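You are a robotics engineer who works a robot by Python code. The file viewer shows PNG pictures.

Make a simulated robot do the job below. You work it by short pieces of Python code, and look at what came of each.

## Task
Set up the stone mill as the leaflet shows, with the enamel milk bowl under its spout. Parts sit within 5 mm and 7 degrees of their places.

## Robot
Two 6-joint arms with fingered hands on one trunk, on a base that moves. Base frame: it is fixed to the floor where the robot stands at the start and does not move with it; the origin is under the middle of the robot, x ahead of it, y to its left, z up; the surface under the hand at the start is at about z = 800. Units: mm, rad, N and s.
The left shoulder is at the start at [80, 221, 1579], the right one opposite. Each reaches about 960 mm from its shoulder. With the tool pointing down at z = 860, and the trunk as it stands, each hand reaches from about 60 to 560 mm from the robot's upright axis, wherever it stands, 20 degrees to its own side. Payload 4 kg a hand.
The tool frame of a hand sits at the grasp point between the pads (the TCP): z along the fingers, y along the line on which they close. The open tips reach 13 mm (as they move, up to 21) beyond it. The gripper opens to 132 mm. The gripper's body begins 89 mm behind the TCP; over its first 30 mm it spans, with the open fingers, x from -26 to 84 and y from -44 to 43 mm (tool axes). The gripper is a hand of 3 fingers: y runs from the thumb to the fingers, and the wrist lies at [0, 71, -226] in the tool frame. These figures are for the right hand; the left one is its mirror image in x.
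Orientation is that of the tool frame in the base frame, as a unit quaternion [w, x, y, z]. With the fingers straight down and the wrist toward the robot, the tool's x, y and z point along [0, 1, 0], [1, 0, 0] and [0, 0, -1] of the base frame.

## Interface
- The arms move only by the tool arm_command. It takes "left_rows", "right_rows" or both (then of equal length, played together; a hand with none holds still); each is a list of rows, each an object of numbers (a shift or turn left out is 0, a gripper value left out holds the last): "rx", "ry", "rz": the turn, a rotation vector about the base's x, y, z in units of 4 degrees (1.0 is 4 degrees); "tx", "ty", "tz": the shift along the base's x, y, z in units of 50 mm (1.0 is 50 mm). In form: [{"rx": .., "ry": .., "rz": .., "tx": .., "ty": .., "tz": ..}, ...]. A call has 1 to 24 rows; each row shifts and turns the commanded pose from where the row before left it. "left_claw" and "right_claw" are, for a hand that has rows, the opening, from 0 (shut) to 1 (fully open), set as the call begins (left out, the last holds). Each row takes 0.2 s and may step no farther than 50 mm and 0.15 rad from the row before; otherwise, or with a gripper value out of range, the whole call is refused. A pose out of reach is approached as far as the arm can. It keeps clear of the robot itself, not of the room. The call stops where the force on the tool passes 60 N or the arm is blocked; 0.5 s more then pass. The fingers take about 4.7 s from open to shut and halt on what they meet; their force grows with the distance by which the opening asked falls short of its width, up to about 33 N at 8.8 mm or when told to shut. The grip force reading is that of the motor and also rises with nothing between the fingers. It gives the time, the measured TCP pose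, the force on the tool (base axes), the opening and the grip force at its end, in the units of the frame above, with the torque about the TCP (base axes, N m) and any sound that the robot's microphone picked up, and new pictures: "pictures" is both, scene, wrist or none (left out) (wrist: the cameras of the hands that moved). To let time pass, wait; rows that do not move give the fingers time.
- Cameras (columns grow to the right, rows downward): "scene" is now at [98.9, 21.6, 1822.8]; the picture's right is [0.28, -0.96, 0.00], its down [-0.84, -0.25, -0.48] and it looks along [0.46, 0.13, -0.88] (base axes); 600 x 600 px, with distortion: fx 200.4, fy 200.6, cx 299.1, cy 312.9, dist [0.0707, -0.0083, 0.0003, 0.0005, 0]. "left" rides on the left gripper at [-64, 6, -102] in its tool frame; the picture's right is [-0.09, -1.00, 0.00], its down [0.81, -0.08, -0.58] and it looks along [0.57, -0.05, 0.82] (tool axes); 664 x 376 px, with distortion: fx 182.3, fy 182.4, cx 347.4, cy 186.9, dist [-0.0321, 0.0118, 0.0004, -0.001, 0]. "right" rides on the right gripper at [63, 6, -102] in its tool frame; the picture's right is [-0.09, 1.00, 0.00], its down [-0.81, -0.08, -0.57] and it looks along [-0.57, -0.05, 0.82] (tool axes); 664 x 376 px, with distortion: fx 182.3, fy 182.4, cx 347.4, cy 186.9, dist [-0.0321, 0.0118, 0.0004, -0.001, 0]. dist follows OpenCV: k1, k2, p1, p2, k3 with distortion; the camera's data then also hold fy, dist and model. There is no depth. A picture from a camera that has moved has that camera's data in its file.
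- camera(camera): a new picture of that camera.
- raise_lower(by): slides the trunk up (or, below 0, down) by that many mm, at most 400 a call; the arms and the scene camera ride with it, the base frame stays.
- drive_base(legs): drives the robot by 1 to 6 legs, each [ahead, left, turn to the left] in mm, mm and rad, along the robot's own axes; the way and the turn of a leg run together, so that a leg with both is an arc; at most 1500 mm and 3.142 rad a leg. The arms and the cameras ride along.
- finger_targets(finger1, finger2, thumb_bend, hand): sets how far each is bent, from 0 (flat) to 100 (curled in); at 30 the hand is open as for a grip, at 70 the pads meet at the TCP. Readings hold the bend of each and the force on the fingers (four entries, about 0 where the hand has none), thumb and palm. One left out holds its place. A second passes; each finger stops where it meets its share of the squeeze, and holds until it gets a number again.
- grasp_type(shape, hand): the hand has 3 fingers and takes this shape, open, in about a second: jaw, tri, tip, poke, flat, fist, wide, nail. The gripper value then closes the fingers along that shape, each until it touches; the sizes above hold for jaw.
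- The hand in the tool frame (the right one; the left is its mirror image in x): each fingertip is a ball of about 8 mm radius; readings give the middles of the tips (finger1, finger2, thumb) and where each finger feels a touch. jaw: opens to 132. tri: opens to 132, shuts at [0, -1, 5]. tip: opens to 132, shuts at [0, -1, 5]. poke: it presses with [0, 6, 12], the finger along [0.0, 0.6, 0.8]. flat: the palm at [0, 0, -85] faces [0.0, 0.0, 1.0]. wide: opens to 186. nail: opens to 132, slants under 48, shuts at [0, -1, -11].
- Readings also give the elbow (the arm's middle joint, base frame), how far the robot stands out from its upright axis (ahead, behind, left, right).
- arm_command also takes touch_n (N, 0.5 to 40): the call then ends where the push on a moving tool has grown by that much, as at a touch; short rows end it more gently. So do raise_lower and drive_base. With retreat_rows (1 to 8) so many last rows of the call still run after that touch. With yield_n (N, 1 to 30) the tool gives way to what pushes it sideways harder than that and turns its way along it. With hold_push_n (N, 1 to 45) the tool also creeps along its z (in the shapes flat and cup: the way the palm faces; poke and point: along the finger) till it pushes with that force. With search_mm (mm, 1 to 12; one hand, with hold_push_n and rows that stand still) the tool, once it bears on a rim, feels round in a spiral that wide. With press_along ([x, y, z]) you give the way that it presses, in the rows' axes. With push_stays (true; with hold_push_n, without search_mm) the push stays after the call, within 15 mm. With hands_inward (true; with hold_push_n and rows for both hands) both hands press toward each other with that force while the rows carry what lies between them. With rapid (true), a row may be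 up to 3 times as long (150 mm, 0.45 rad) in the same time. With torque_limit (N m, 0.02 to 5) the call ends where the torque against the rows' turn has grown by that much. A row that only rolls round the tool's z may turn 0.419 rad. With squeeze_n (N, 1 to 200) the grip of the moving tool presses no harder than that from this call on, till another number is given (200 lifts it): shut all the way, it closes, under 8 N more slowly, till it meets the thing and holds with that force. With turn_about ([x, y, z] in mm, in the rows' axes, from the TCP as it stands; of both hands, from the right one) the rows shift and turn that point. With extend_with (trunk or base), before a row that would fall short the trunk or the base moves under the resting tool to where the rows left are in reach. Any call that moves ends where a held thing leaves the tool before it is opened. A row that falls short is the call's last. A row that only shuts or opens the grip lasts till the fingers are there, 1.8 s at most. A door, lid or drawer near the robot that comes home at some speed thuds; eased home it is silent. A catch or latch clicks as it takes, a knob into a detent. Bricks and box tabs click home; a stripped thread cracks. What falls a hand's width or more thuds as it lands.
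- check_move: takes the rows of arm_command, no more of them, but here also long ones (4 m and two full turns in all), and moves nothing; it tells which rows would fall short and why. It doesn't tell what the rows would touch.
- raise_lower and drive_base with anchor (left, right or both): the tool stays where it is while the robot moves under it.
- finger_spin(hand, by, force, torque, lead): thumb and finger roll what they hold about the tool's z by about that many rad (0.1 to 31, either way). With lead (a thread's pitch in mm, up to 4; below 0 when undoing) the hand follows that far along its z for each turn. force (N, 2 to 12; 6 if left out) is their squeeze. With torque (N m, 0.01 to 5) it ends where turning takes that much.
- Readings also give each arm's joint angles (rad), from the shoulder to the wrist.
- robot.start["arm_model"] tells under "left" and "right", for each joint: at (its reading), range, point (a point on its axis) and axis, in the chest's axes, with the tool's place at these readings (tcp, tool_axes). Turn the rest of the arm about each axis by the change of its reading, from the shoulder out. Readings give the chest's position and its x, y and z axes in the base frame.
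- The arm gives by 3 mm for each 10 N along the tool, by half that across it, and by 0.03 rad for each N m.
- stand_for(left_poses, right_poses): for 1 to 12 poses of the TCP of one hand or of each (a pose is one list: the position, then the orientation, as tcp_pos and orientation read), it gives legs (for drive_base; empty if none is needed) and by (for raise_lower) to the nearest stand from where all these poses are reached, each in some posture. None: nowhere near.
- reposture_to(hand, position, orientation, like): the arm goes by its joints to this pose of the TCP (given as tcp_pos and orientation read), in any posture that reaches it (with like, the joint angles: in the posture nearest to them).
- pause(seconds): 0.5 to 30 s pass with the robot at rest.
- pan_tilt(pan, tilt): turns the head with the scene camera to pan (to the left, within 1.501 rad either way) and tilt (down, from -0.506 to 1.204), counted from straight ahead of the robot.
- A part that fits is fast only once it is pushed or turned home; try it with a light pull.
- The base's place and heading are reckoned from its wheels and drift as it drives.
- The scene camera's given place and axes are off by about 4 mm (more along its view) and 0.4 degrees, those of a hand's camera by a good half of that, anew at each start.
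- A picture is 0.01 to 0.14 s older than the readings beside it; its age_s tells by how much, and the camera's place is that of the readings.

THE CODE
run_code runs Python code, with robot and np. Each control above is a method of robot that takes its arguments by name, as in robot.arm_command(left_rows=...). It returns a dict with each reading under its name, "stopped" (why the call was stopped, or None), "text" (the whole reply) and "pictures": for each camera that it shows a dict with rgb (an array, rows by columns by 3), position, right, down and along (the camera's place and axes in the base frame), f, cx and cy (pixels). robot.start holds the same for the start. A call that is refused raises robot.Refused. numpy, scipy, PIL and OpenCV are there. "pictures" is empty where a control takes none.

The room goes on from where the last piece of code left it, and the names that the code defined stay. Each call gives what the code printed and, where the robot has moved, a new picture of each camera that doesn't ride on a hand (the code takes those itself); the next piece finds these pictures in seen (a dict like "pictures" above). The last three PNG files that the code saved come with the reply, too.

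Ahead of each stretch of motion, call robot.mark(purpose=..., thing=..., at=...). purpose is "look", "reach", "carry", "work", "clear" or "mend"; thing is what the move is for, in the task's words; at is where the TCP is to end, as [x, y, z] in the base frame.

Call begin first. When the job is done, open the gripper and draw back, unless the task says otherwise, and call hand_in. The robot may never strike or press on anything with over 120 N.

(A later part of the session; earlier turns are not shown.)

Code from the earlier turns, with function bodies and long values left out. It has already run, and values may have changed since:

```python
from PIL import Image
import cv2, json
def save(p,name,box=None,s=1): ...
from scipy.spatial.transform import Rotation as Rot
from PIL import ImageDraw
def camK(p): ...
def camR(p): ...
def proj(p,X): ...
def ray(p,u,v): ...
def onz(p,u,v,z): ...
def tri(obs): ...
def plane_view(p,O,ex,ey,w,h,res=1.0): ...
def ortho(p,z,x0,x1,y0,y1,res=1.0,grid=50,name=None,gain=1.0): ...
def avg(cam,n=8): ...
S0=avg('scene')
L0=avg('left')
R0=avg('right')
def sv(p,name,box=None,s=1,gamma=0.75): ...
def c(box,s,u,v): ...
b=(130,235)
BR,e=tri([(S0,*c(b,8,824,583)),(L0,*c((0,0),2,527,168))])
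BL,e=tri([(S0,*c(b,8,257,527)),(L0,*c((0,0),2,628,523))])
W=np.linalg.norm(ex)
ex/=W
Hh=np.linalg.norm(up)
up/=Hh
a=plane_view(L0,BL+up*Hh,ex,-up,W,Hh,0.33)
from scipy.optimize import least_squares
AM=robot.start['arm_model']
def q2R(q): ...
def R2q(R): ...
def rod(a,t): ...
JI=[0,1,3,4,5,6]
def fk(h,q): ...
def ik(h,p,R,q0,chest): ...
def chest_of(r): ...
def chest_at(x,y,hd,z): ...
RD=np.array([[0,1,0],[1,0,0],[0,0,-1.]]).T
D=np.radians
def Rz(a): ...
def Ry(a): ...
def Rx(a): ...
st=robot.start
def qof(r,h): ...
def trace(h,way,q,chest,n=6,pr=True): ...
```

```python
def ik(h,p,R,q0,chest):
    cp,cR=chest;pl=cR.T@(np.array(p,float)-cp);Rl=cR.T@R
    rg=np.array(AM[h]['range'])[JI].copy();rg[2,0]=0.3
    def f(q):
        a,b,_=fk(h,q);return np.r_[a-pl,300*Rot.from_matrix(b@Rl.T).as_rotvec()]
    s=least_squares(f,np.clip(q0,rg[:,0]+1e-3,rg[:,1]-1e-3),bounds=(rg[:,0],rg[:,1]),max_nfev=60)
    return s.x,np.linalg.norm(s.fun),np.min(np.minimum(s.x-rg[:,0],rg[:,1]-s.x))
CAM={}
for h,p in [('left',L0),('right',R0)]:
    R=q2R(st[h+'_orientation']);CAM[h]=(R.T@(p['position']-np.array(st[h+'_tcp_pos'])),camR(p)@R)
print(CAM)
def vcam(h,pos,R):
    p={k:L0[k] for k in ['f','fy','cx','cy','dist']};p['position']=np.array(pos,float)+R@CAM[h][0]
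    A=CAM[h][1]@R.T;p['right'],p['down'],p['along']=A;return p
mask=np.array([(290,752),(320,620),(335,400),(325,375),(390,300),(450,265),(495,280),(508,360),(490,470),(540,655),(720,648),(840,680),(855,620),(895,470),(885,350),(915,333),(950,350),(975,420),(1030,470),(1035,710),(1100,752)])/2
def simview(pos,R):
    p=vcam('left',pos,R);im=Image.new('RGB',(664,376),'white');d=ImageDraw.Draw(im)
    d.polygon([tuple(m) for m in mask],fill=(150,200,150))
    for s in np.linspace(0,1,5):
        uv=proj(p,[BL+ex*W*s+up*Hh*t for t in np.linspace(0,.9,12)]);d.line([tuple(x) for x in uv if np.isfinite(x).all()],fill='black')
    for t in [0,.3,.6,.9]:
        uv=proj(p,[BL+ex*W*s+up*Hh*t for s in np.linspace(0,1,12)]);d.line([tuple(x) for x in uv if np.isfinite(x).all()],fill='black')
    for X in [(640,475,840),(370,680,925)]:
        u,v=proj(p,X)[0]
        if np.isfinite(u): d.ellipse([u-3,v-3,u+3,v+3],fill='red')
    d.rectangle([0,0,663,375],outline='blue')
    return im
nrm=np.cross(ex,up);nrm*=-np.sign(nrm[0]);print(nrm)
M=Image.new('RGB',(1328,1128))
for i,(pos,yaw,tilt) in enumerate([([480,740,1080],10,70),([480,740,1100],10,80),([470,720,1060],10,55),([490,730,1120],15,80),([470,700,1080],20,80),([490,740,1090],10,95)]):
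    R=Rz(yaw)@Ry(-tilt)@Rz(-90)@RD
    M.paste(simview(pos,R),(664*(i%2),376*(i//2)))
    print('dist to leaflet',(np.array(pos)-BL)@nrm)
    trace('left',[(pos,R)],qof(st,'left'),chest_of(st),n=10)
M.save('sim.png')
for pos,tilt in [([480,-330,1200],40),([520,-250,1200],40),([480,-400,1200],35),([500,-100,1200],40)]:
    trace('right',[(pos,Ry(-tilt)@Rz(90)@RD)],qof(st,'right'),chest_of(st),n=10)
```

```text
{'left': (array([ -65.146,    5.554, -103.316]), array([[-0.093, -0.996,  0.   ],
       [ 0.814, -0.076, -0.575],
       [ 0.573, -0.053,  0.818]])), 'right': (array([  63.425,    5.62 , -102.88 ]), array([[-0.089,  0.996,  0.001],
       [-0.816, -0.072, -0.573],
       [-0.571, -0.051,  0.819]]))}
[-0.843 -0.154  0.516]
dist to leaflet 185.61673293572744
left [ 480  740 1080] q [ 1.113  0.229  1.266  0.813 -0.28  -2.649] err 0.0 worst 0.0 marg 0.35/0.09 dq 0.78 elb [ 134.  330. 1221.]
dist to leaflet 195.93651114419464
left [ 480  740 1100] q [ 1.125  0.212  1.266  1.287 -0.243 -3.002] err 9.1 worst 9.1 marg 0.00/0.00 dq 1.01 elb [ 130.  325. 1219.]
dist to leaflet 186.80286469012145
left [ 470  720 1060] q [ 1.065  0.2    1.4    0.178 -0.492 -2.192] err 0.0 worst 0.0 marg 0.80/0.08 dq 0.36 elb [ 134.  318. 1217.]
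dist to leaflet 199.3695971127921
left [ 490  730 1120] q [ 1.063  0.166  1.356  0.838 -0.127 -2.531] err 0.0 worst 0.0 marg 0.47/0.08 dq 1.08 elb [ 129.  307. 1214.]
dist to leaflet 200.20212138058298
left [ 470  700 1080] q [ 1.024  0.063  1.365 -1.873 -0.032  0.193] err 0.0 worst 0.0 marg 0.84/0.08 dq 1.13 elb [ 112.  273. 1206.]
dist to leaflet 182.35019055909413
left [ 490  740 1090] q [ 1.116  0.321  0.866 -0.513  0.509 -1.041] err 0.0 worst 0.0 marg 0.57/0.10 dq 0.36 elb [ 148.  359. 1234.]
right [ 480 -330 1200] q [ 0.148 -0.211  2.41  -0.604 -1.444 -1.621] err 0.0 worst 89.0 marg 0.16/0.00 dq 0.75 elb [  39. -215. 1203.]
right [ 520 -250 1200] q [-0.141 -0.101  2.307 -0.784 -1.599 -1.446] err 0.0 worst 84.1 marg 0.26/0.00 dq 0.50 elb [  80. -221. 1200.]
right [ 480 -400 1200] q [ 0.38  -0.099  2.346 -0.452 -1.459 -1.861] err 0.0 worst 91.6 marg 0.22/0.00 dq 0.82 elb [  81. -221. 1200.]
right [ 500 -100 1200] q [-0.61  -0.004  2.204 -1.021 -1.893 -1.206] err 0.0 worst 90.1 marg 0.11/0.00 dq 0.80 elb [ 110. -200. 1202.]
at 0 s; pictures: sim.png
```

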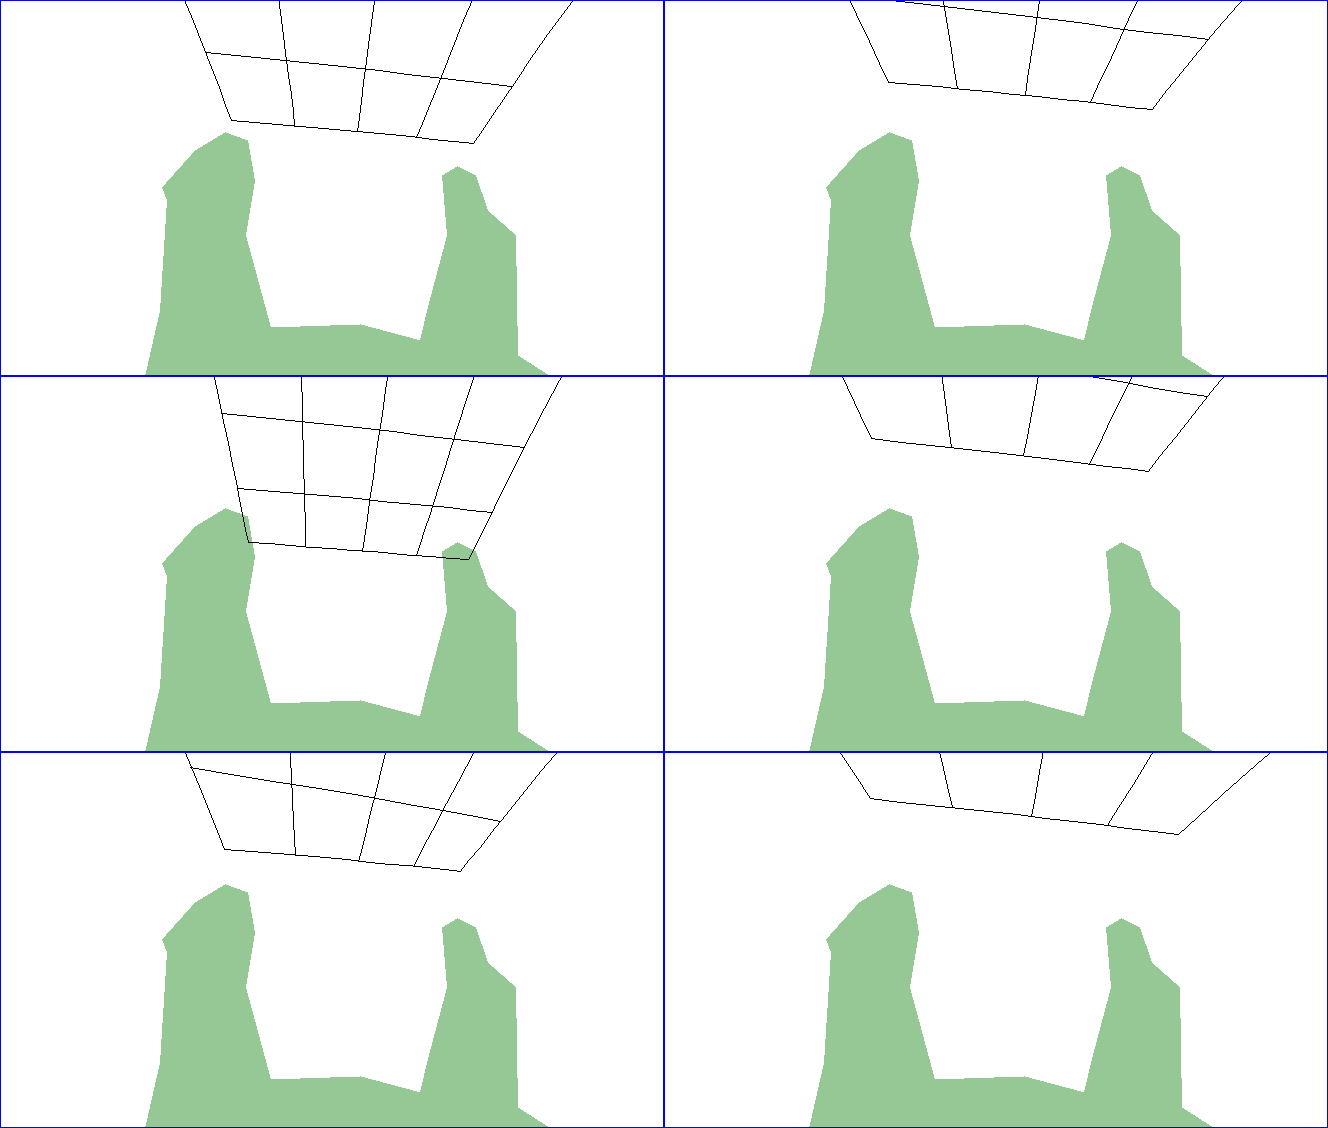

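```python
M=Image.new('RGB',(1328,1128))
for i,(pos,yaw,tilt) in enumerate([([470,740,1040],10,45),([450,740,1040],10,50),([470,720,1050],10,45),([490,750,1040],10,40),([460,700,1050],15,45),([480,760,1050],5,42)]):
    R=Rz(yaw)@Ry(-tilt)@Rz(-90)@RD
    M.paste(simview(pos,R),(664*(i%2),376*(i//2)))
    print('dist to leaflet',(np.array(pos)-BL)@nrm)
    trace('left',[(pos,R)],qof(st,'left'),chest_of(st),n=10)
M.save('sim.png')
for mid,pos,tilt in [([560,-150,1060],[500,-330,1200],45),([550,-120,1060],[520,-280,1200],45)]:
    trace('right',[(mid,Ry(-25)@Rz(55)@RD),(pos,Ry(-tilt)@Rz(90)@RD)],qof(st,'right'),chest_of(st),n=10)
# tofu post top & leaflet
print(tri([(S0,*c((270,270),8,490,690)),(R0,*c((0,0),2,315,455))]))
print(onz(S0,*c((270,270),8,613,522),803),onz(S0,*c((270,270),8,17,413),803))
print(tri([(S0,*c((270,270),8,613,522)),(R0,*c((0,0),2,709,347))]))
```

```text
dist to leaflet 173.40360799965993
left [ 470  740 1040] q [ 1.045  0.295  1.299 -0.    -0.595 -2.142] err 0.0 worst 0.0 marg 0.82/0.09 dq 0.28 elb [ 153.  346. 1230.]
dist to leaflet 190.25647096139375
left [ 450  740 1040] q [ 1.103  0.247  1.324  0.171 -0.523 -2.262] err 0.0 worst 0.0 marg 0.74/0.09 dq 0.35 elb [ 138.  335. 1223.]
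dist to leaflet 181.64297558588785
left [ 470  720 1050] q [ 1.024  0.243  1.401 -0.03  -0.645 -2.106] err 0.0 worst 0.0 marg 0.84/0.08 dq 0.26 elb [ 146.  329. 1223.]
dist to leaflet 155.01100579692897
left [ 490  750 1040] q [ 1.     0.379  1.215 -0.122 -0.655 -2.073] err 0.0 worst 0.0 marg 0.87/0.09 dq 0.23 elb [ 174.  367. 1243.]
dist to leaflet 193.1488855487491
left [ 460  700 1050] q [ 0.988  0.165  1.504 -0.193 -0.685 -1.913] err 0.0 worst 0.0 marg 0.88/0.07 dq 0.21 elb [ 135.  303. 1214.]
dist to leaflet 167.05758714103231
left [ 480  760 1050] q [ 1.06   0.396  1.202  0.103 -0.637 -2.317] err 0.0 worst 0.0 marg 0.69/0.09 dq 0.30 elb [ 168.  377. 1246.]
right [ 560 -150 1060] q [-0.298  0.176  1.701 -0.582 -1.996 -0.75 ] err 0.0 worst 51.2 marg 0.01/0.00 dq 0.21 elb [ 179. -191. 1215.]
right [ 500 -330 1200] q [ 0.145 -0.216  2.37  -0.61  -1.342 -1.537] err 0.0 worst 0.0 marg 0.20/0.04 dq 0.09 elb [  37. -215. 1203.]
right [ 550 -120 1060] q [-0.365  0.168  1.699 -0.572 -2.007 -0.684] err 6.3 worst 52.2 marg 0.00/0.00 dq 0.21 elb [ 174. -185. 1214.]
right [ 520 -280 1200] q [-0.043 -0.167  2.327 -0.735 -1.444 -1.416] err 0.0 worst 0.1 marg 0.24/0.00 dq 0.09 elb [  55. -222. 1201.]
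(array([384.333, -38.349, 972.735]), [array([ 0.1, -0. ]), array([-0.3, -0.3])])
[ 579.391 -106.206  803.   ] [542.87  312.712 803.   ]
(array([ 573.375, -101.949,  806.171]), [array([-0.9,  0.5]), array([2.1, 2.1])])
at 0 s; pictures: sim.png
```

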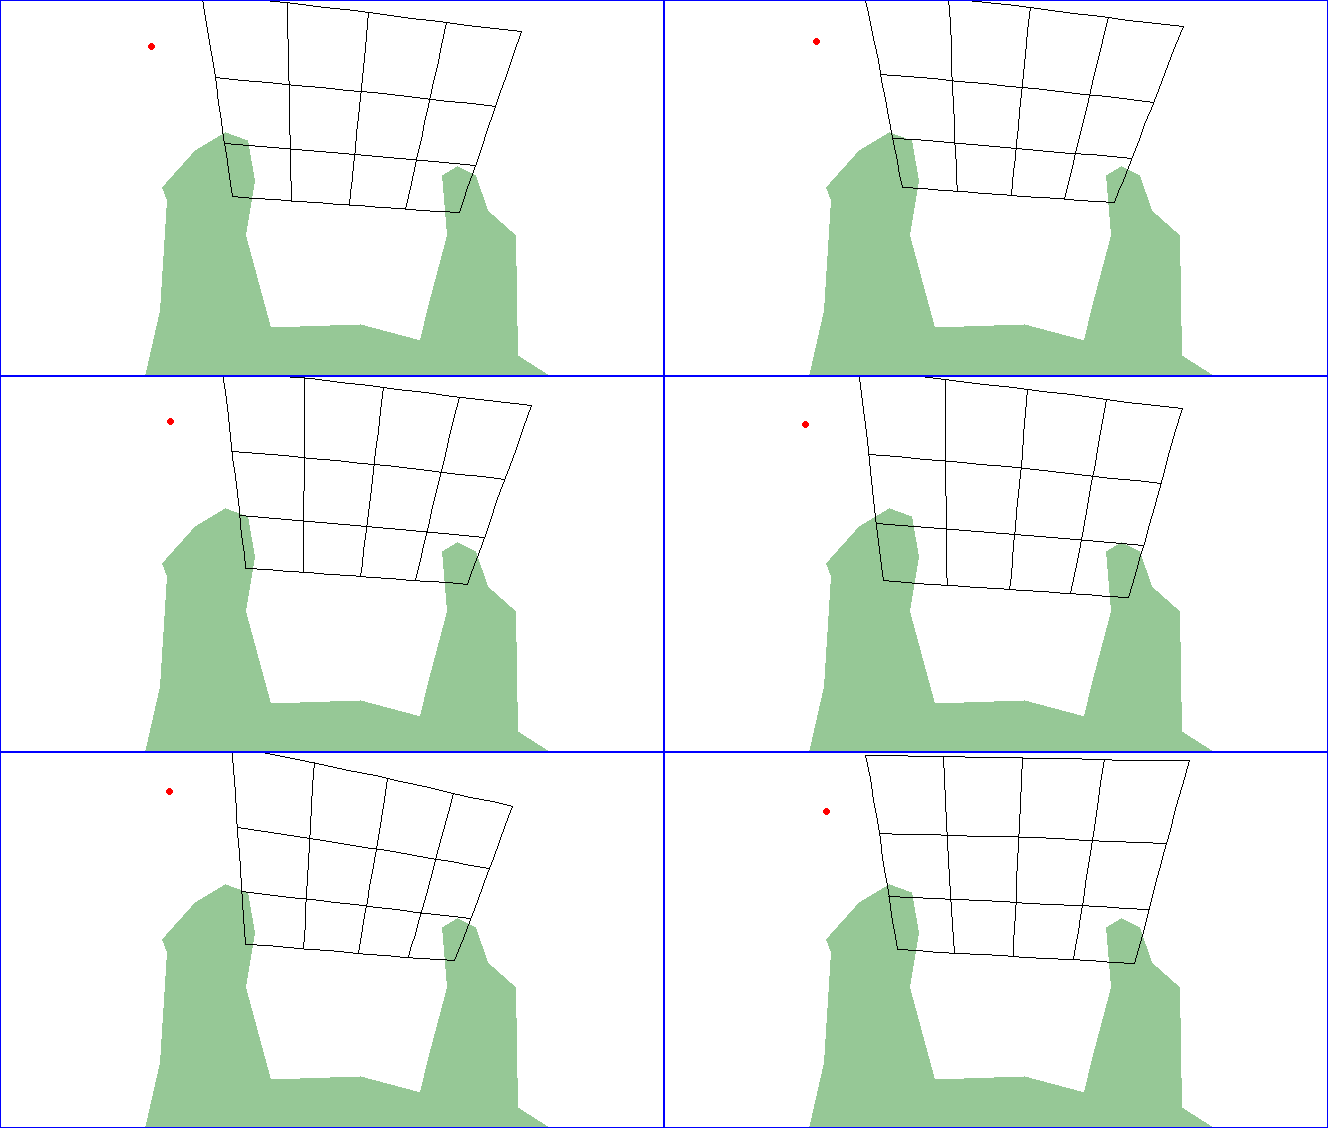

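```python
last=robot.start
def pose(h,r=None):
    r=r or last;return np.array(r[h+'_tcp_pos'],float),q2R(r[h+'_orientation'])
def show(r,hs=('left','right')):
    print('t',r['time'],'stopped:',r['stopped'],'| base',r['robot x, y, heading'],'chest',r['chest position'], '| sound', [ (k,r[k]) for k in r if 'sound' in k or 'heard' in k])
    for h in hs:
        p,R=pose(h,r)
        print(' ',h,p,'z',R[:,2],'y',R[:,1],'F',r[h+'_contact_force'],'T',r[h+'_torque'],'w',r[h+'_grip_width'],'gf',r[h+'_gripper_force'],'ff',r[h+'_finger forces'],'tips',r[h+'_fingertips'],'q',qof(r,h))
    extra=[k for k in r if k not in robot.start]
    if extra: print('  extra',{k:r[k] for k in extra})
def dense(p0,R0_,way,blend=True,N=40):
    ps=[np.array(p0,float)];Rs=[R0_]
    for p,R in way:
        p=np.array(p,float);a=ps[-1];Ra=Rs[-1];R=Ra if R is None else R
        rv=Rot.from_matrix(R@Ra.T).as_rotvec()
        for s in np.linspace(0,1,N+1)[1:]:
            ps.append(a+(p-a)*s);Rs.append(Rot.from_rotvec(rv*s).as_matrix()@Ra)
    return ps,Rs
def jdense(h,way,r=None,N=40):
    r=r or last;ch=chest_of(r);q=qof(r,h);p0,R0_=pose(h,r)
    a,b,_=fk(h,q);dp=p0-(ch[0]+ch[1]@a);dr=Rot.from_matrix(R0_@(ch[1]@b).T).as_rotvec()
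    ps=[p0];Rs=[R0_]
    for k,(p,R) in enumerate(way):
        best=None
        sg=-1 if h=='left' else 1
        for q0 in [q,np.array([q[0],.2,1.6,-.6,-1.4,-1.6])]:
            qn,e,m=ik(h,p,R,q0,ch)
            sc=e*10+np.abs(qn-q).sum()
            if best is None or sc<best[0]: best=(sc,qn,e,m)
        _,qn,e,m=best;print('  jd',h,np.round(p),qn,'err %.1f marg %.2f'%(e,m))
        for s in np.linspace(0,1,N+1)[1:]:
            a,b,_=fk(h,q+(qn-q)*s);w=(1-s) if k==0 else 0
            ps.append(ch[0]+ch[1]@a+dp*w);Rs.append(Rot.from_rotvec(dr*w).as_matrix()@ch[1]@b)
        q=qn
    return ps,Rs
def plen(path,v,w):
    ps,Rs=path
    return np.r_[0,np.cumsum([max(np.linalg.norm(ps[i+1]-ps[i])/v,Rot.from_matrix(Rs[i+1]@Rs[i].T).magnitude()/w)+1e-9 for i in range(len(ps)-1)])]
def nrows(path,v=40,w=0.12): 
    L=plen(path,v,w)[-1];return int(np.ceil(L+(1.2 if L>2 else 0.0)))
def torows(path,n=None,v=40,w=0.12,ease=True):
    ps,Rs=path;L=plen(path,v,w);n=n or max(1,nrows(path,v,w))
    wt=np.ones(n)
    if ease and n>=4: wt[0]=.5;wt[-1]=.4
    if ease and n>=7: wt[-2]=.85
    s=np.r_[0,np.cumsum(wt)]/wt.sum()*L[-1];idx=np.interp(s,L,np.arange(len(L)))
    out=[]
    for x in idx:
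        i=min(int(x),len(ps)-2);f=x-i
        out.append((ps[i]+(ps[i+1]-ps[i])*f,Rot.from_rotvec(Rot.from_matrix(Rs[i+1]@Rs[i].T).as_rotvec()*f).as_matrix()@Rs[i]))
    rows=[]
    for (a,Ra),(b_,Rb) in zip(out[:-1],out[1:]):
        t=(b_-a)/50;rv=Rot.from_matrix(Rb@Ra.T).as_rotvec()/D(4)
        rows.append(dict(tx=float(t[0]),ty=float(t[1]),tz=float(t[2]),rx=float(rv[0]),ry=float(rv[1]),rz=float(rv[2])))
    return rows
# hand spheres (right hand; left mirrored in x)
def hand_pts(h,half=75):
    S=[((12,half,5),9),((-12,half,5),9),((0,-half,4),9),((15,max(half-5,45),-35),14),((-15,max(half-5,45),-35),14),((0,-max(half-5,45),-35),14),((0,0,-120),45),((63,6,-108),24),((0,30,-170),45),((0,71,-226),50)]
    P_=np.array([s[0] for s in S],float)
    if h=='left': P_[:,0]*=-1
    return P_,np.array([s[1] for s in S],float)
def obox(c_,R,hs): return lambda X:np.linalg.norm(np.maximum(np.abs((X-np.array(c_))@R)-np.array(hs),0),axis=1)
def ocyl(x,y,r,z0,z1): return lambda X:np.hypot(np.maximum(np.hypot(X[:,0]-x,X[:,1]-y)-r,0),np.maximum(np.maximum(X[:,2]-z1,z0-X[:,2]),0))
def oleaf(bl,br):
    bl=np.array(bl,float);br=np.array(br,float);e=(br-bl);w=np.linalg.norm(e);e/=w;f=np.cross([0,0,1],e);u=.515*f+.857*np.array([0,0,1])
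    return obox((bl+br)/2+u*150,np.array([e,u,np.cross(e,u)]).T,[w/2+3,153,3])
OB={'leafM':oleaf([495,975,800],[565,565,800]),'leafT':oleaf([543,313,800],[579,-106,800]),'post1':ocyl(385,-40,25,800,980),'post2':ocyl(400,-250,25,800,980),'millbase':ocyl(375,680,125,800,935),'boards':obox([420,125,850],np.eye(3),[110,90,70]),'table':obox([540,300,780],np.eye(3),[320,830,20])}
def clear(h,path,half=75,skip=(),extra=None):
    P_,r=hand_pts(h,half);out={}
    if extra is not None: P_=np.vstack([P_,[e[0] for e in extra]]);r=np.r_[r,[e[1] for e in extra]]
    for k,f in OB.items():
        if k in skip: continue
        ds=np.array([f(p+P_@R.T)-r for p,R in zip(*path)]);i,j=np.unravel_index(ds.argmin(),ds.shape)
        if ds.min()<70: out[k]=(round(float(ds.min())),'s%.2f'%(i/(len(ds)-1)),'pt%d'%j)
    return out
pl=dense(*pose('left'),[([475,740,1040],Rz(3)@Ry(-50)@Rz(-90)@RD)]);print(clear('left',pl),nrows(pl))
pr=jdense('right',[([500,-330,1200],Ry(-45)@Rz(90)@RD)]);print(clear('right',pr),nrows(pr))
print(np.round(pr[0][::5]))
n=max(nrows(pl),nrows(pr))
print(robot.check_move(left_rows=torows(pl,n),right_rows=torows(pr,n))['text'])
```

```text
{'millbase': (38, 's0.00', 'pt2')} 16
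  jd right [ 500 -330 1200] [ 0.145 -0.216  2.37  -0.61  -1.342 -1.537] err 0.0 marg 0.20
{'leafT': (-9, 's0.15', 'pt1'), 'boards': (56, 's0.03', 'pt2')} 19
[[ 567.    8.  985.]
 [ 606.  -22.  979.]
 [ 632.  -57.  988.]
 [ 645.  -98. 1007.]
 [ 642. -142. 1035.]
 [ 625. -188. 1069.]
 [ 595. -236. 1107.]
 [ 553. -283. 1151.]
 [ 500. -330. 1200.]]
every row is in reach
left fingertips at the last pose, as now bent (base frame): [[473.0, 664.0, 1029.0], [489.0, 665.0, 1047.0], [472.0, 813.0, 1038.0]]
right fingertips at the last pose, as now bent (base frame): [[493.0, -257.0, 1190.0], [510.0, -257.0, 1207.0], [501.0, -406.0, 1199.0]]
at 0 s; pictures: scene
```

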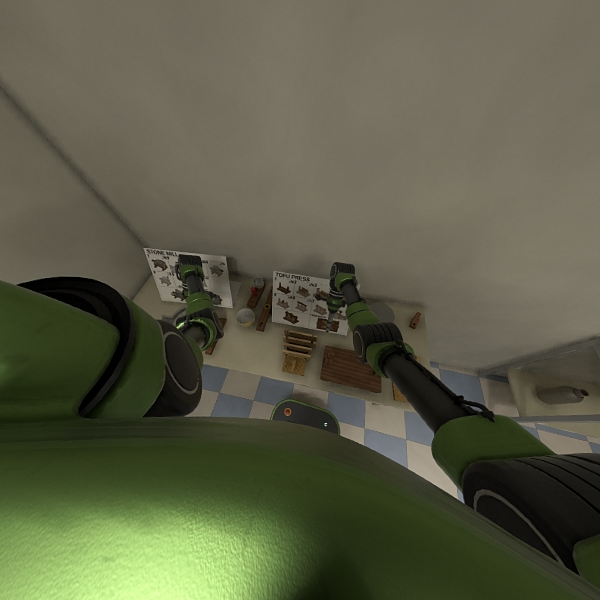

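```python
def chk(h,path,r=None,ch=None,q=None,step=4):
    r=r or last;ch=ch or chest_of(r);q=qof(r,h) if q is None else q;E=[];Mg=[];Q=[]
    idx=list(range(0,len(path[0]),step))
    if idx[-1]!=len(path[0])-1: idx.append(len(path[0])-1)
    for i in idx:
        q,e,m=ik(h,path[0][i],path[1][i],q,ch);E.append(e);Mg.append(m);Q.append(q)
    return np.round(E,0),np.round(Mg,2),np.array(Q)
def lead(p0,R0_,p1,R1,a=(1,1,1),b=1,N=40):
    rv=Rot.from_matrix(R1@R0_.T).as_rotvec();S=np.linspace(0,1,N+1);p1=np.array(p1,float)
    def g(s,k): return s**k if k>=1 else 1-(1-s)**(1/k)
    return [p0+(p1-p0)*np.array([g(s,k) for k in a]) for s in S],[Rot.from_rotvec(rv*g(s,b)).as_matrix()@R0_ for s in S]
for a,b_ in [((2,1,2),1),((3,1.5,2),.7),((3,2,2),.7),((3,2,2),1),((3,2,1.5),.7)]:
    pr=lead(*pose('right'),[520,-330,1200],Ry(-45)@Rz(90)@RD,a,b_)
    E,Mg,Q=chk('right',pr);print(a,b_,E,Mg,clear('right',pr),nrows(pr))
```

```text
(2, 1, 2) 1 [ 0. 14. 31. 41. 37. 21.  0.  0.  0.  0.  0.] [0.01 0.   0.   0.   0.   0.   0.02 0.15 0.31 0.37 0.24] {'leafT': (17, 's0.00', 'pt0'), 'boards': (58, 's0.00', 'pt2')} 16
(3, 1.5, 2) 0.7 [ 0.  8. 20. 26. 17.  0.  0.  0.  0.  0.  0.] [0.01 0.   0.   0.   0.   0.02 0.14 0.28 0.44 0.36 0.24] {'leafT': (17, 's0.00', 'pt0'), 'boards': (58, 's0.00', 'pt2')} 18
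(3, 2, 2) 0.7 [ 0.  6. 16. 23. 19.  3.  0.  0.  0.  0.  0.] [0.01 0.   0.   0.   0.   0.   0.09 0.23 0.39 0.37 0.24] {'leafT': (17, 's0.00', 'pt0'), 'boards': (58, 's0.00', 'pt2')} 19
(3, 2, 2) 1 [ 0.  5. 15. 28. 38. 34. 17.  0.  0.  0.  0.] [0.01 0.   0.   0.   0.   0.   0.   0.05 0.21 0.39 0.24] {'leafT': (17, 's0.00', 'pt0'), 'boards': (58, 's0.00', 'pt2')} 17
(3, 2, 1.5) 0.7 [ 0.  9. 23. 35. 32. 15.  0.  0.  0.  0.  0.] [0.01 0.   0.   0.   0.   0.   0.05 0.19 0.36 0.35 0.24] {'leafT': (17, 's0.00', 'pt0'), 'boards': (58, 's0.00', 'pt2')} 18
at 0 s; pictures: none, as the robot has not moved
```

```python
def g(s,k): return s**k if k>=1 else 1-(1-s)**(1/k)
p0,R0_=pose('right');p1=np.array([520,-330,1200.])
for a,kt,ky in [((2,1,1.5),.5,1.2),((2,1,2),.5,1.2),((2,1,2),.4,1.3),((2,1.2,2),.35,1.4)]:
    S=np.linspace(0,1,41)
    pr=([p0+(p1-p0)*np.array([g(s,k) for k in a]) for s in S],[Ry(-45*g(s,kt))@Rz(90*g(s,ky))@R0_ for s in S])
    E,Mg,Q=chk('right',pr);print(a,E,Mg,clear('right',pr),nrows(pr))
```

```text
(2, 1, 1.5) [ 0. 17. 23. 18.  5.  0.  0.  0.  0.  0.  0.] [0.01 0.   0.   0.   0.   0.05 0.15 0.26 0.39 0.33 0.24] {'leafT': (17, 's0.00', 'pt0'), 'boards': (58, 's0.00', 'pt2')} 17
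(2, 1, 2) [ 0. 14. 15.  7.  0.  0.  0.  0.  0.  0.  0.] [0.01 0.   0.   0.   0.03 0.11 0.2  0.31 0.43 0.35 0.24] {'leafT': (17, 's0.00', 'pt0'), 'boards': (58, 's0.00', 'pt2')} 17
(2, 1, 2) [ 0. 11.  6.  0.  0.  0.  0.  0.  0.  0.  0.] [0.01 0.   0.   0.02 0.08 0.15 0.23 0.33 0.43 0.35 0.24] {'leafT': (17, 's0.00', 'pt0'), 'boards': (58, 's0.00', 'pt2')} 17
(2, 1.2, 2) [0. 5. 0. 0. 0. 0. 0. 0. 0. 0. 0.] [0.01 0.   0.01 0.06 0.11 0.16 0.22 0.3  0.4  0.35 0.24] {'leafT': (17, 's0.00', 'pt0'), 'post1': (68, 's0.20', 'pt5'), 'boards': (56, 's0.03', 'pt2')} 18
at 0 s; pictures: none, as the robot has not moved
```

```python
a,kt,ky=(2,1.2,2.2),.33,1.5
pr=([p0+(p1-p0)*np.array([g(s,k) for k in a]) for s in S],[Ry(-45*g(s,kt))@Rz(90*g(s,ky))@R0_ for s in S])
n=max(nrows(pl),nrows(pr));lr,rr=torows(pl,n),torows(pr,n)
t=robot.check_move(left_rows=lr,right_rows=rr)['text'];print(t,clear('right',pr))
if t.startswith('every row'):
    robot.mark(purpose='look',thing='stone mill leaflet',at=[475,740,1040])
    last=robot.arm_command(left_rows=lr,right_rows=rr);show(last)
    L1=avg('left');R1=avg('right');S1=avg('scene')
    a=plane_view(L1,BL+up*Hh,ex,-up,W,Hh,0.3)
    Image.fromarray((255*(a/255.)**.7).astype(np.uint8)).save('lf.png')
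    sv(L1,'l.png',None,2);sv(R1,'r.png',None,2)
```

```text
right hand would fall short: row 1, 2, 3, 4, 5, 6, 7, 8, 9, 10, 11, 12, 13, 14, 15, 16, 17, 18 (row 1: joint 5 at its end (1 is at the shoulder); short by 4.0 mm and 0.052 rad; another posture of the arm reaches the last pose; with extend_with the robot looks for a place from which the rows are in reach)
left fingertips at the last pose, as now bent (base frame): [[473.0, 664.0, 1029.0], [489.0, 665.0, 1047.0], [472.0, 813.0, 1039.0]]
right fingertips at the last pose, as now bent (base frame): [[513.0, -257.0, 1190.0], [530.0, -257.0, 1207.0], [521.0, -406.0, 1199.0]] {'leafT': (17, 's0.00', 'pt0'), 'post1': (67, 's0.20', 'pt5'), 'boards': (56, 's0.05', 'pt2')}
at 0 s; pictures: scene
```

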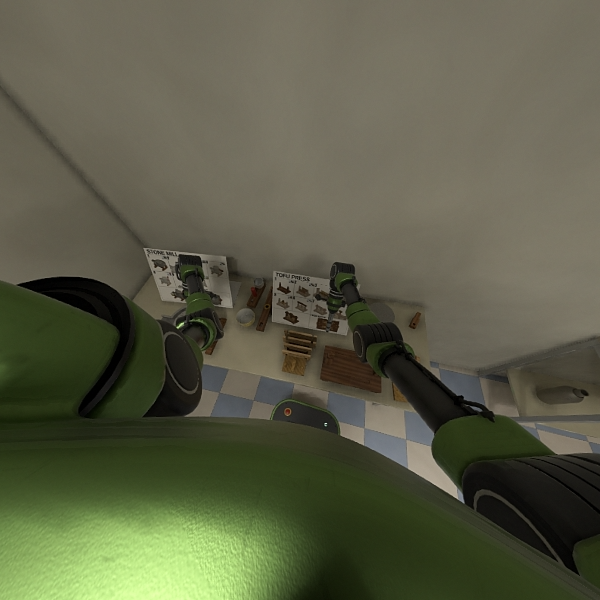

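```python
def jplan(h,p1,R1_,r=None,cl=30,skip=(),half=75,N=24,extra=None,q1=None):
    r=r or last;ch=chest_of(r);q=qof(r,h);p0,R0_=pose(h,r)
    rg=np.array(AM[h]['range'])[JI];q=np.clip(q,rg[:,0],rg[:,1])
    qn,e,m=ik(h,p1,R1_,np.array([q[0],.2,1.6,-.6,-1.4,-1.6]) if q1 is None else q1,ch);print('goal',qn,round(e,1),round(m,2))
    P_,rad=hand_pts(h,half)
    if extra is not None: P_=np.vstack([P_,[e[0] for e in extra]]);rad=np.r_[rad,[e[1] for e in extra]]
    def curve(x,N):
        s=np.linspace(0,1,N+1)[:,None];c1=q+(qn-q)/3+x[:6];c2=q+2*(qn-q)/3+x[6:]
        Q=(1-s)**3*q+3*s*(1-s)**2*c1+3*s*s*(1-s)*c2+s**3*qn
        F=[fk(h,k) for k in Q];return Q,[ch[0]+ch[1]@f[0] for f in F],[ch[1]@f[1] for f in F]
    def dist(ps,Rs):
        X=np.vstack([p+P_@R.T for p,R in zip(ps,Rs)])
        return np.min([ (f(X).reshape(len(ps),-1)-rad).min(1) for k,f in OB.items() if k not in skip],0)
    def f(x):
        Q,ps,Rs=curve(x,N);d=dist(ps,Rs);s=np.linspace(0,1,N+1)
        need=np.minimum(cl,np.minimum(d[0]+s*100,d[-1]+(1-s)*100))
        mg=np.minimum(Q-rg[:,0],rg[:,1]-Q).min(1);nm=np.minimum(0.1,np.minimum(mg[0]+s*.8,mg[-1]+(1-s)*.8))
        dr=np.array([Rot.from_matrix(Rs[i+1]@Rs[i].T).as_rotvec() for i in range(N)])
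        return np.r_[np.diff(ps,axis=0).ravel()*.3,dr.ravel()*100,np.maximum(need-d,0)*5,np.maximum(nm-mg,0)*2000]
    x=least_squares(f,np.zeros(12),max_nfev=40).x
    Q,ps,Rs=curve(x,48);dp=p0-ps[0];dr=Rot.from_matrix(R0_@Rs[0].T).as_rotvec();S=np.linspace(1,0,49)
    return [p+dp*w for p,w in zip(ps,S)],[Rot.from_rotvec(dr*w).as_matrix()@R for R,w in zip(Rs,S)]
pr=jplan('right',[520,-330,1200],Ry(-45)@Rz(90)@RD)
print(np.round(pr[0][::6]),clear('right',pr),nrows(pr))
n=max(nrows(pl),nrows(pr));lr,rr=torows(pl,n),torows(pr,n)
t=robot.check_move(left_rows=lr,right_rows=rr)['text'];print(t)
```

```text
goal [ 0.135 -0.161  2.321 -0.616 -1.351 -1.533] 0.0 0.24
[[ 567.    8.  985.]
 [ 535.    7.  939.]
 [ 528.  -21.  944.]
 [ 534.  -64.  978.]
 [ 541. -120. 1022.]
 [ 541. -182. 1069.]
 [ 534. -244. 1112.]
 [ 525. -296. 1154.]
 [ 520. -330. 1200.]] {'leafT': (17, 's0.00', 'pt0'), 'post1': (30, 's0.23', 'pt5'), 'boards': (27, 's0.08', 'pt2')} 18
every row is in reach
left fingertips at the last pose, as now bent (base frame): [[473.0, 664.0, 1029.0], [489.0, 665.0, 1047.0], [472.0, 813.0, 1039.0]]
right fingertips at the last pose, as now bent (base frame): [[513.0, -257.0, 1190.0], [530.0, -257.0, 1207.0], [521.0, -406.0, 1200.0]]
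at 0 s; pictures: scene
```

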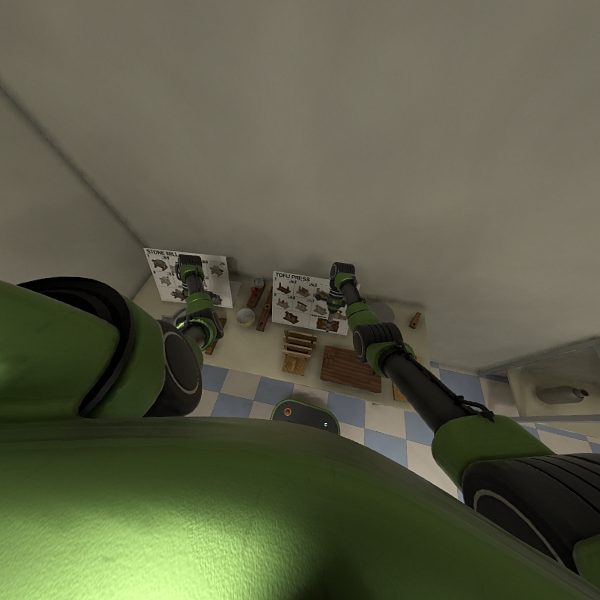

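```python
OB['floor_tmp']=obox([400,-100,900],np.eye(3),[200,400,45])
pr=jplan('right',[520,-330,1200],Ry(-45)@Rz(90)@RD)
del OB['floor_tmp']
print(np.round(pr[0][::4]),clear('right',pr),nrows(pr))
n=max(nrows(pl),nrows(pr));lr,rr=torows(pl,n),torows(pr,n)
t=robot.check_move(left_rows=lr,right_rows=rr)['text'];print(t)
```

```text
goal [ 0.135 -0.161  2.321 -0.616 -1.351 -1.533] 0.0 0.24
[[ 567.    8.  985.]
 [ 566.   76.  998.]
 [ 563.  113. 1007.]
 [ 567.  121. 1016.]
 [ 575.  105. 1025.]
 [ 584.   66. 1037.]
 [ 588.    9. 1052.]
 [ 582.  -58. 1070.]
 [ 567. -127. 1090.]
 [ 545. -193. 1113.]
 [ 524. -249. 1138.]
 [ 512. -295. 1166.]
 [ 520. -330. 1200.]] {'leafT': (17, 's0.00', 'pt0'), 'boards': (54, 's0.02', 'pt2')} 20
every row is in reach
left fingertips at the last pose, as now bent (base frame): [[473.0, 665.0, 1029.0], [489.0, 666.0, 1048.0], [472.0, 814.0, 1039.0]]
right fingertips at the last pose, as now bent (base frame): [[513.0, -257.0, 1190.0], [530.0, -257.0, 1207.0], [521.0, -406.0, 1199.0]]
at 0 s; pictures: scene
```

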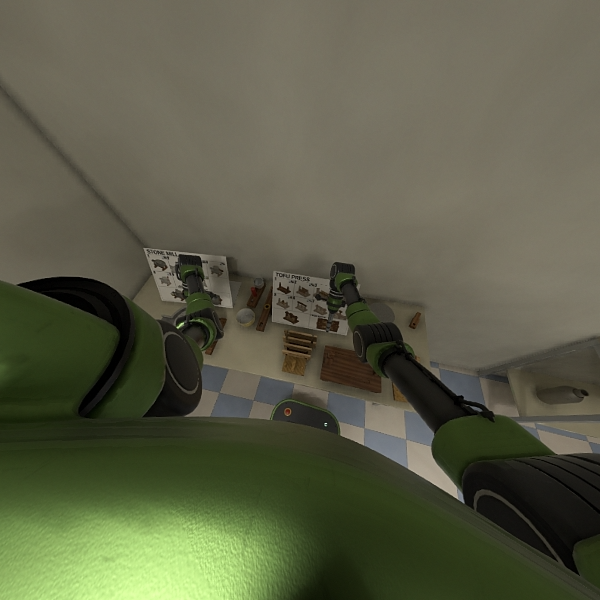

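```python
b2=(270,270)
print(tri([(S0,*c(b2,8,372,535)),(R0,*c((0,0),2,553,193))]))
print(tri([(S0,*c(b2,8,368,590)),(R0,*c((0,0),2,492,205))]))
OB['floor_tmp']=obox([400,-100,870],np.eye(3),[200,400,40])
OB['wall_tmp']=obox([500,250,1000],np.eye(3),[300,100,300])
pr=jplan('right',[520,-330,1200],Ry(-45)@Rz(90)@RD)
del OB['floor_tmp'],OB['wall_tmp']
print(np.round(pr[0][::4]),clear('right',pr),nrows(pr))
n=max(nrows(pl),nrows(pr));lr,rr=torows(pl,n),torows(pr,n)
t=robot.check_move(left_rows=lr,right_rows=rr)['text'];print(t)
```

```text
(array([494.185,  46.904, 873.687]), [array([-0., -0.]), array([ 0., -0.])])
(array([458.282,  42.361, 871.893]), [array([-0.4, -0. ]), array([0.9, 1.7])])
goal [ 0.135 -0.161  2.321 -0.616 -1.351 -1.533] 0.0 0.24
[[ 567.    8.  985.]
 [ 560.   45.  981.]
 [ 551.   55.  990.]
 [ 544.   44. 1005.]
 [ 543.   17. 1022.]
 [ 545.  -20. 1037.]
 [ 549.  -64. 1051.]
 [ 553. -112. 1065.]
 [ 553. -163. 1080.]
 [ 550. -213. 1098.]
 [ 543. -259. 1121.]
 [ 533. -299. 1153.]
 [ 520. -330. 1200.]] {'leafT': (17, 's0.00', 'pt0'), 'post1': (58, 's0.33', 'pt5'), 'boards': (30, 's0.15', 'pt2')} 19
every row is in reach
left fingertips at the last pose, as now bent (base frame): [[473.0, 664.0, 1029.0], [489.0, 665.0, 1047.0], [472.0, 813.0, 1038.0]]
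right fingertips at the last pose, as now bent (base frame): [[513.0, -257.0, 1190.0], [530.0, -257.0, 1207.0], [521.0, -406.0, 1199.0]]
at 0 s; pictures: scene
```

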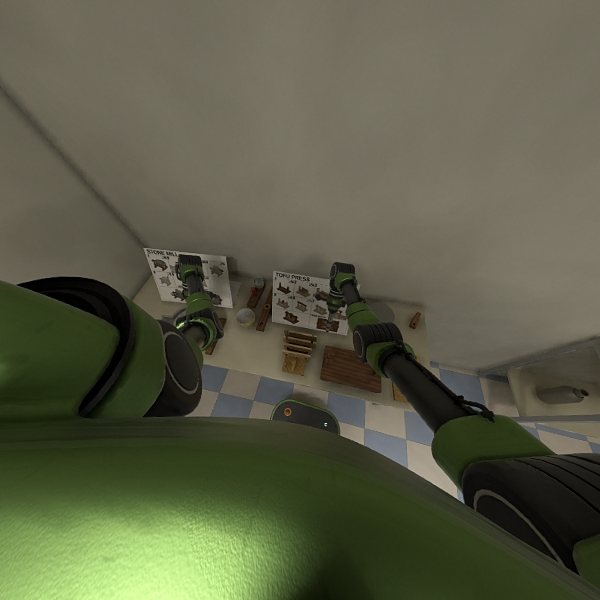

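```python
robot.mark(purpose='look',thing='stone mill leaflet',at=[475,740,1040])
last=robot.arm_command(left_rows=lr,right_rows=rr);show(last)
L1=avg('left');R1=avg('right');S1=avg('scene')
a=plane_view(L1,BL+up*Hh,ex,-up,W,Hh,0.3)
Image.fromarray((255*(a/255.)**.7).astype(np.uint8)).save('lf.png')
sv(L1,'l.png',None,2);sv(R1,'r.png',None,2)
```

```text
t 5.3 stopped: None | base [1.1, 1.0, -0.007] chest [2.1, 0.3, 1578.2] | sound []
  left [ 472.6  737.7 1040. ] z [ 0.762  0.039 -0.647] y [ 0.054 -0.999  0.003] F [0.1, 0.4, 0.8] T [0.0, 0.02, 0.01] w 131.8 gf 0.2 ff [0.1, 0.0, 0.1, 0.0, 0.0, 0.0] tips [[-12.3, 74.3, 5.5], [12.6, 73.4, 4.9], [0.0, -74.6, 4.0]] q [ 1.1    0.305  1.246  0.368 -0.541 -2.492]
  right [ 516.7 -331.4 1201.7] z [ 0.704  0.    -0.71 ] y [-0.005  1.    -0.004] F [0.1, -0.4, -0.6] T [-0.03, -0.02, -0.01] w 132.1 gf 0.0 ff [0.0, 0.2, 0.0, 0.0, 0.0, 0.1] tips [[12.2, 74.0, 4.3], [-12.9, 73.7, 5.0], [-0.6, -74.3, 3.9]] q [ 0.147 -0.169  2.335 -0.606 -1.349 -1.552]
  extra {"left joints allow a turn about the tool's z of": [0.175, -2.618], "right joints allow a turn about the tool's z of": [0.873, -1.047]}
at 5 s; pictures: scene, lf.png, l.png, r.png
```

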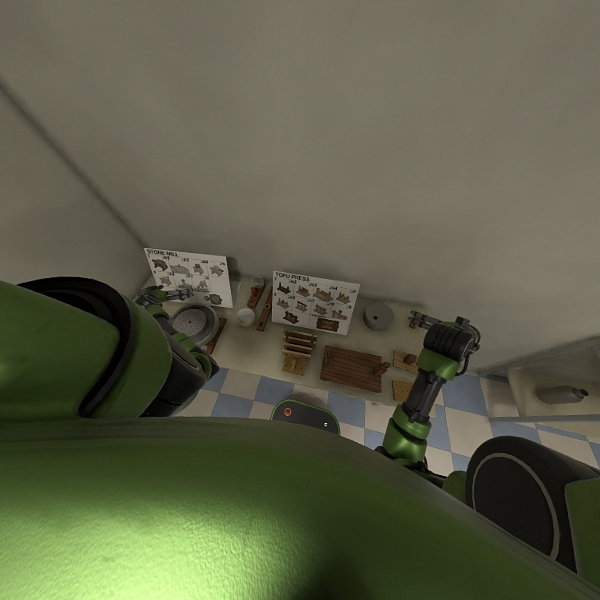

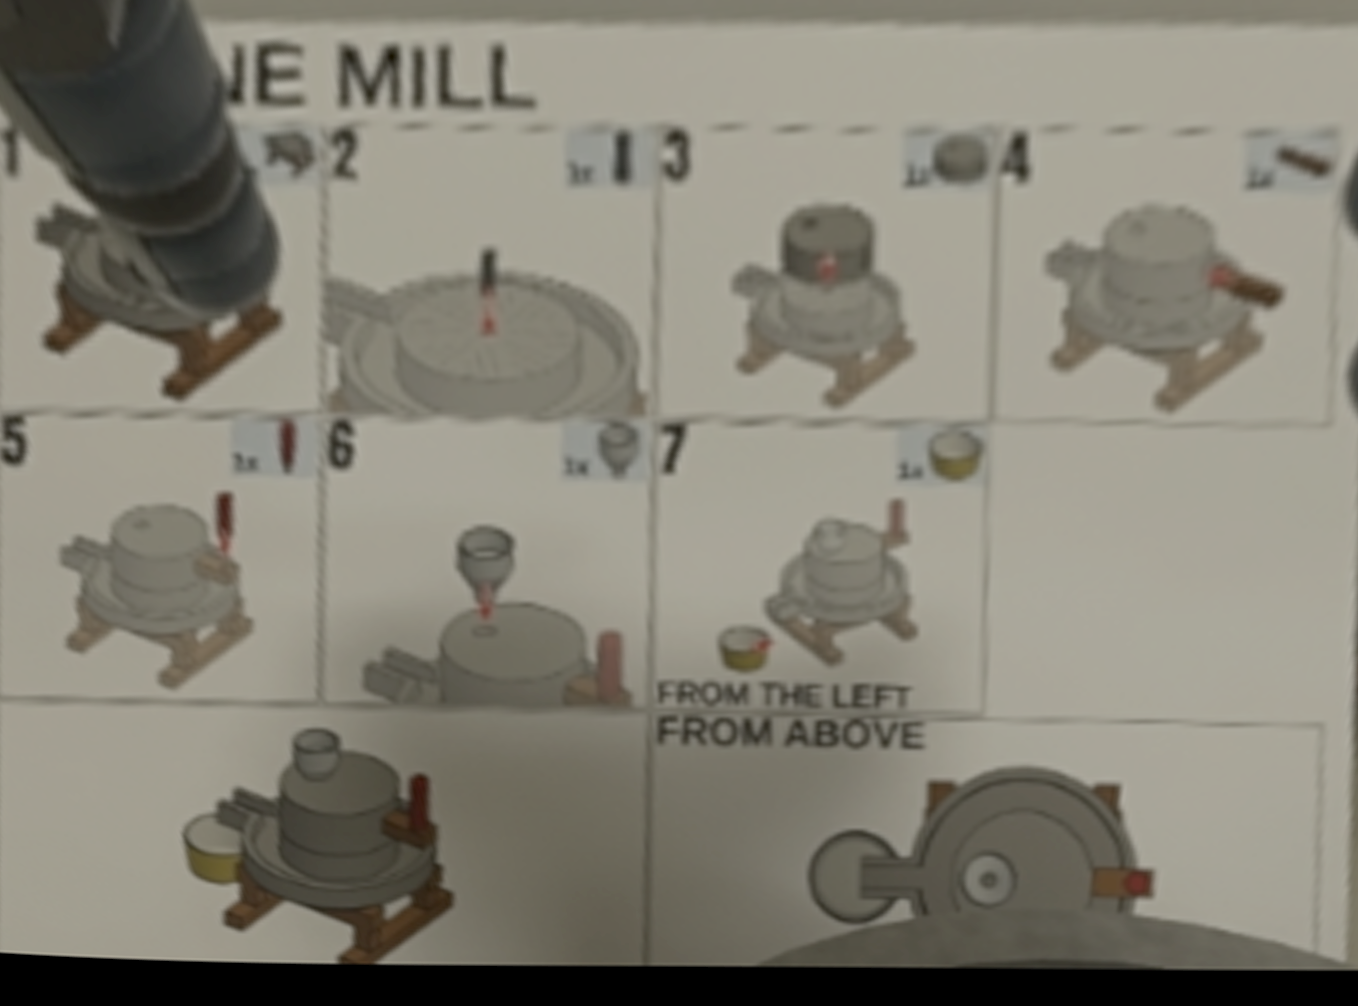

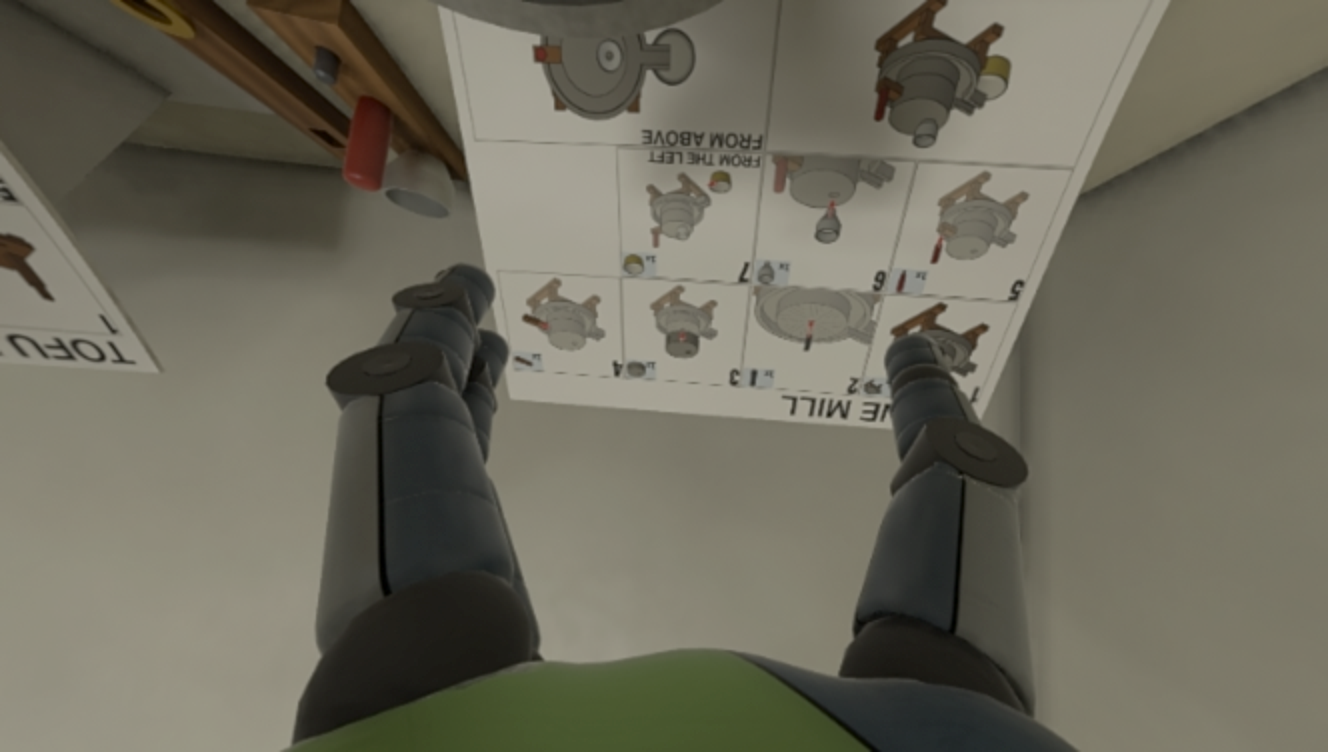

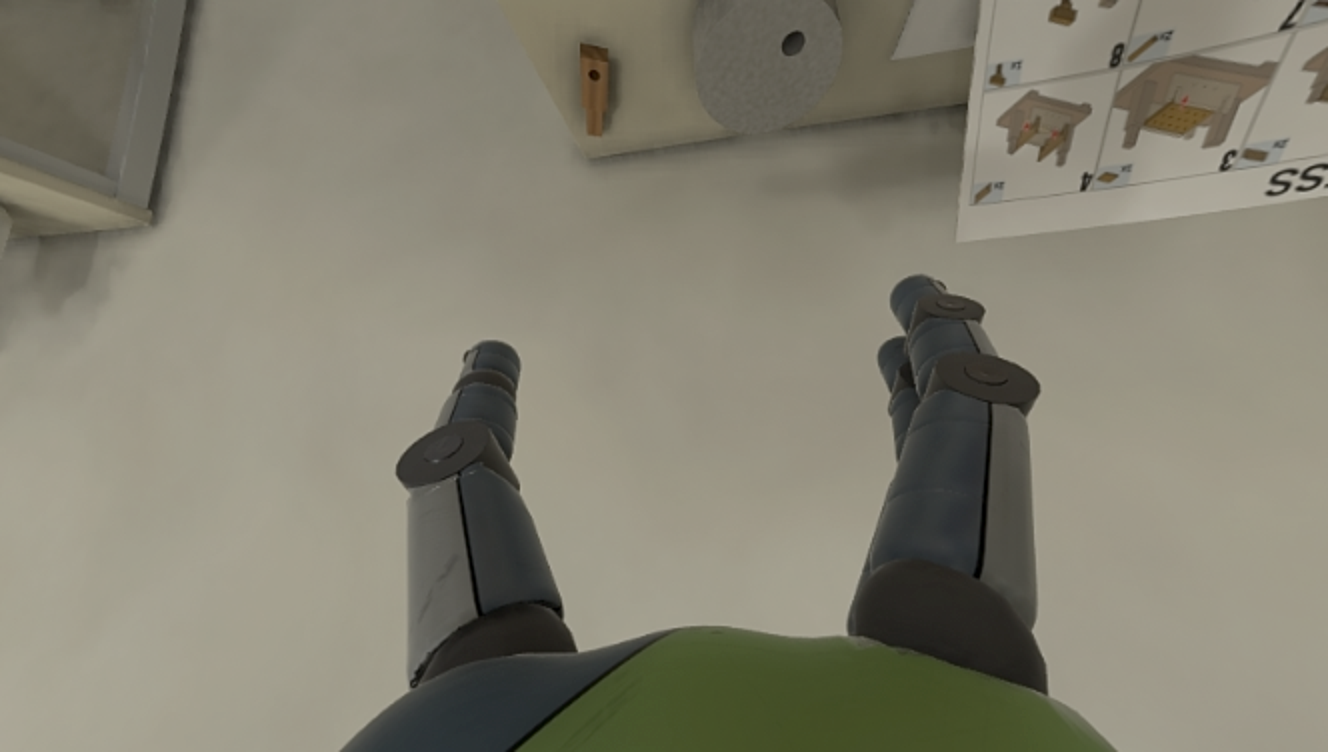

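```python
def zoom(p,box,s,gamma=.7,tick=10,pts=None,lines=None):
    a=(255*(p['rgb']/255.)**gamma).astype(np.uint8)
    im=Image.fromarray(a).crop(box);im=im.resize((int(im.width*s),int(im.height*s)),Image.BICUBIC);d=ImageDraw.Draw(im,'RGBA')
    T=lambda u,v:((u-box[0]+.5)*s-.5,(v-box[1]+.5)*s-.5)
    for u in range(-(-box[0]//tick)*tick,box[2],tick):
        x,_=T(u,0);d.line([(x,0),(x,8)],fill='cyan');d.text((x+2,8),str(u),fill='cyan')
    for v in range(-(-box[1]//tick)*tick,box[3],tick):
        _,y=T(0,v);d.line([(0,y),(8,y)],fill='cyan');d.text((10,y-5),str(v),fill='cyan')
    if pts is not None:
        for u,v in proj(p,pts):
            if np.isfinite(u): x,y=T(u,v);d.ellipse([x-1.5,y-1.5,x+1.5,y+1.5],fill=(0,255,0,255))
    for L in lines or []:
        uv=[T(u,v) for u,v in proj(p,L) if np.isfinite(u)]
        if len(uv)>1: d.line(uv,fill=(0,255,255,170))
    return im
def mont(ims,name,vert=False):
    if vert:
        M=Image.new('RGB',(max(i.width for i in ims),sum(i.height for i in ims)));y=0
        for i in ims: M.paste(i,(0,y));y+=i.height
    else:
        M=Image.new('RGB',(sum(i.width for i in ims),max(i.height for i in ims)));x=0
        for i in ims: M.paste(i,(x,0));x+=i.width
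    M.save(name)
mont([zoom(L1,(120,0,240,120),6),zoom(S1,(225,270,285,335),11)],'a.png')
mont([zoom(S1,(150,290,240,365),12)],'b.png')
mont([zoom(R1,(275,0,435,80),8),zoom(S1,(350,292,430,340),16)],'c.png',True)
```

```text
at 5 s; pictures: a.png, b.png, c.png
```

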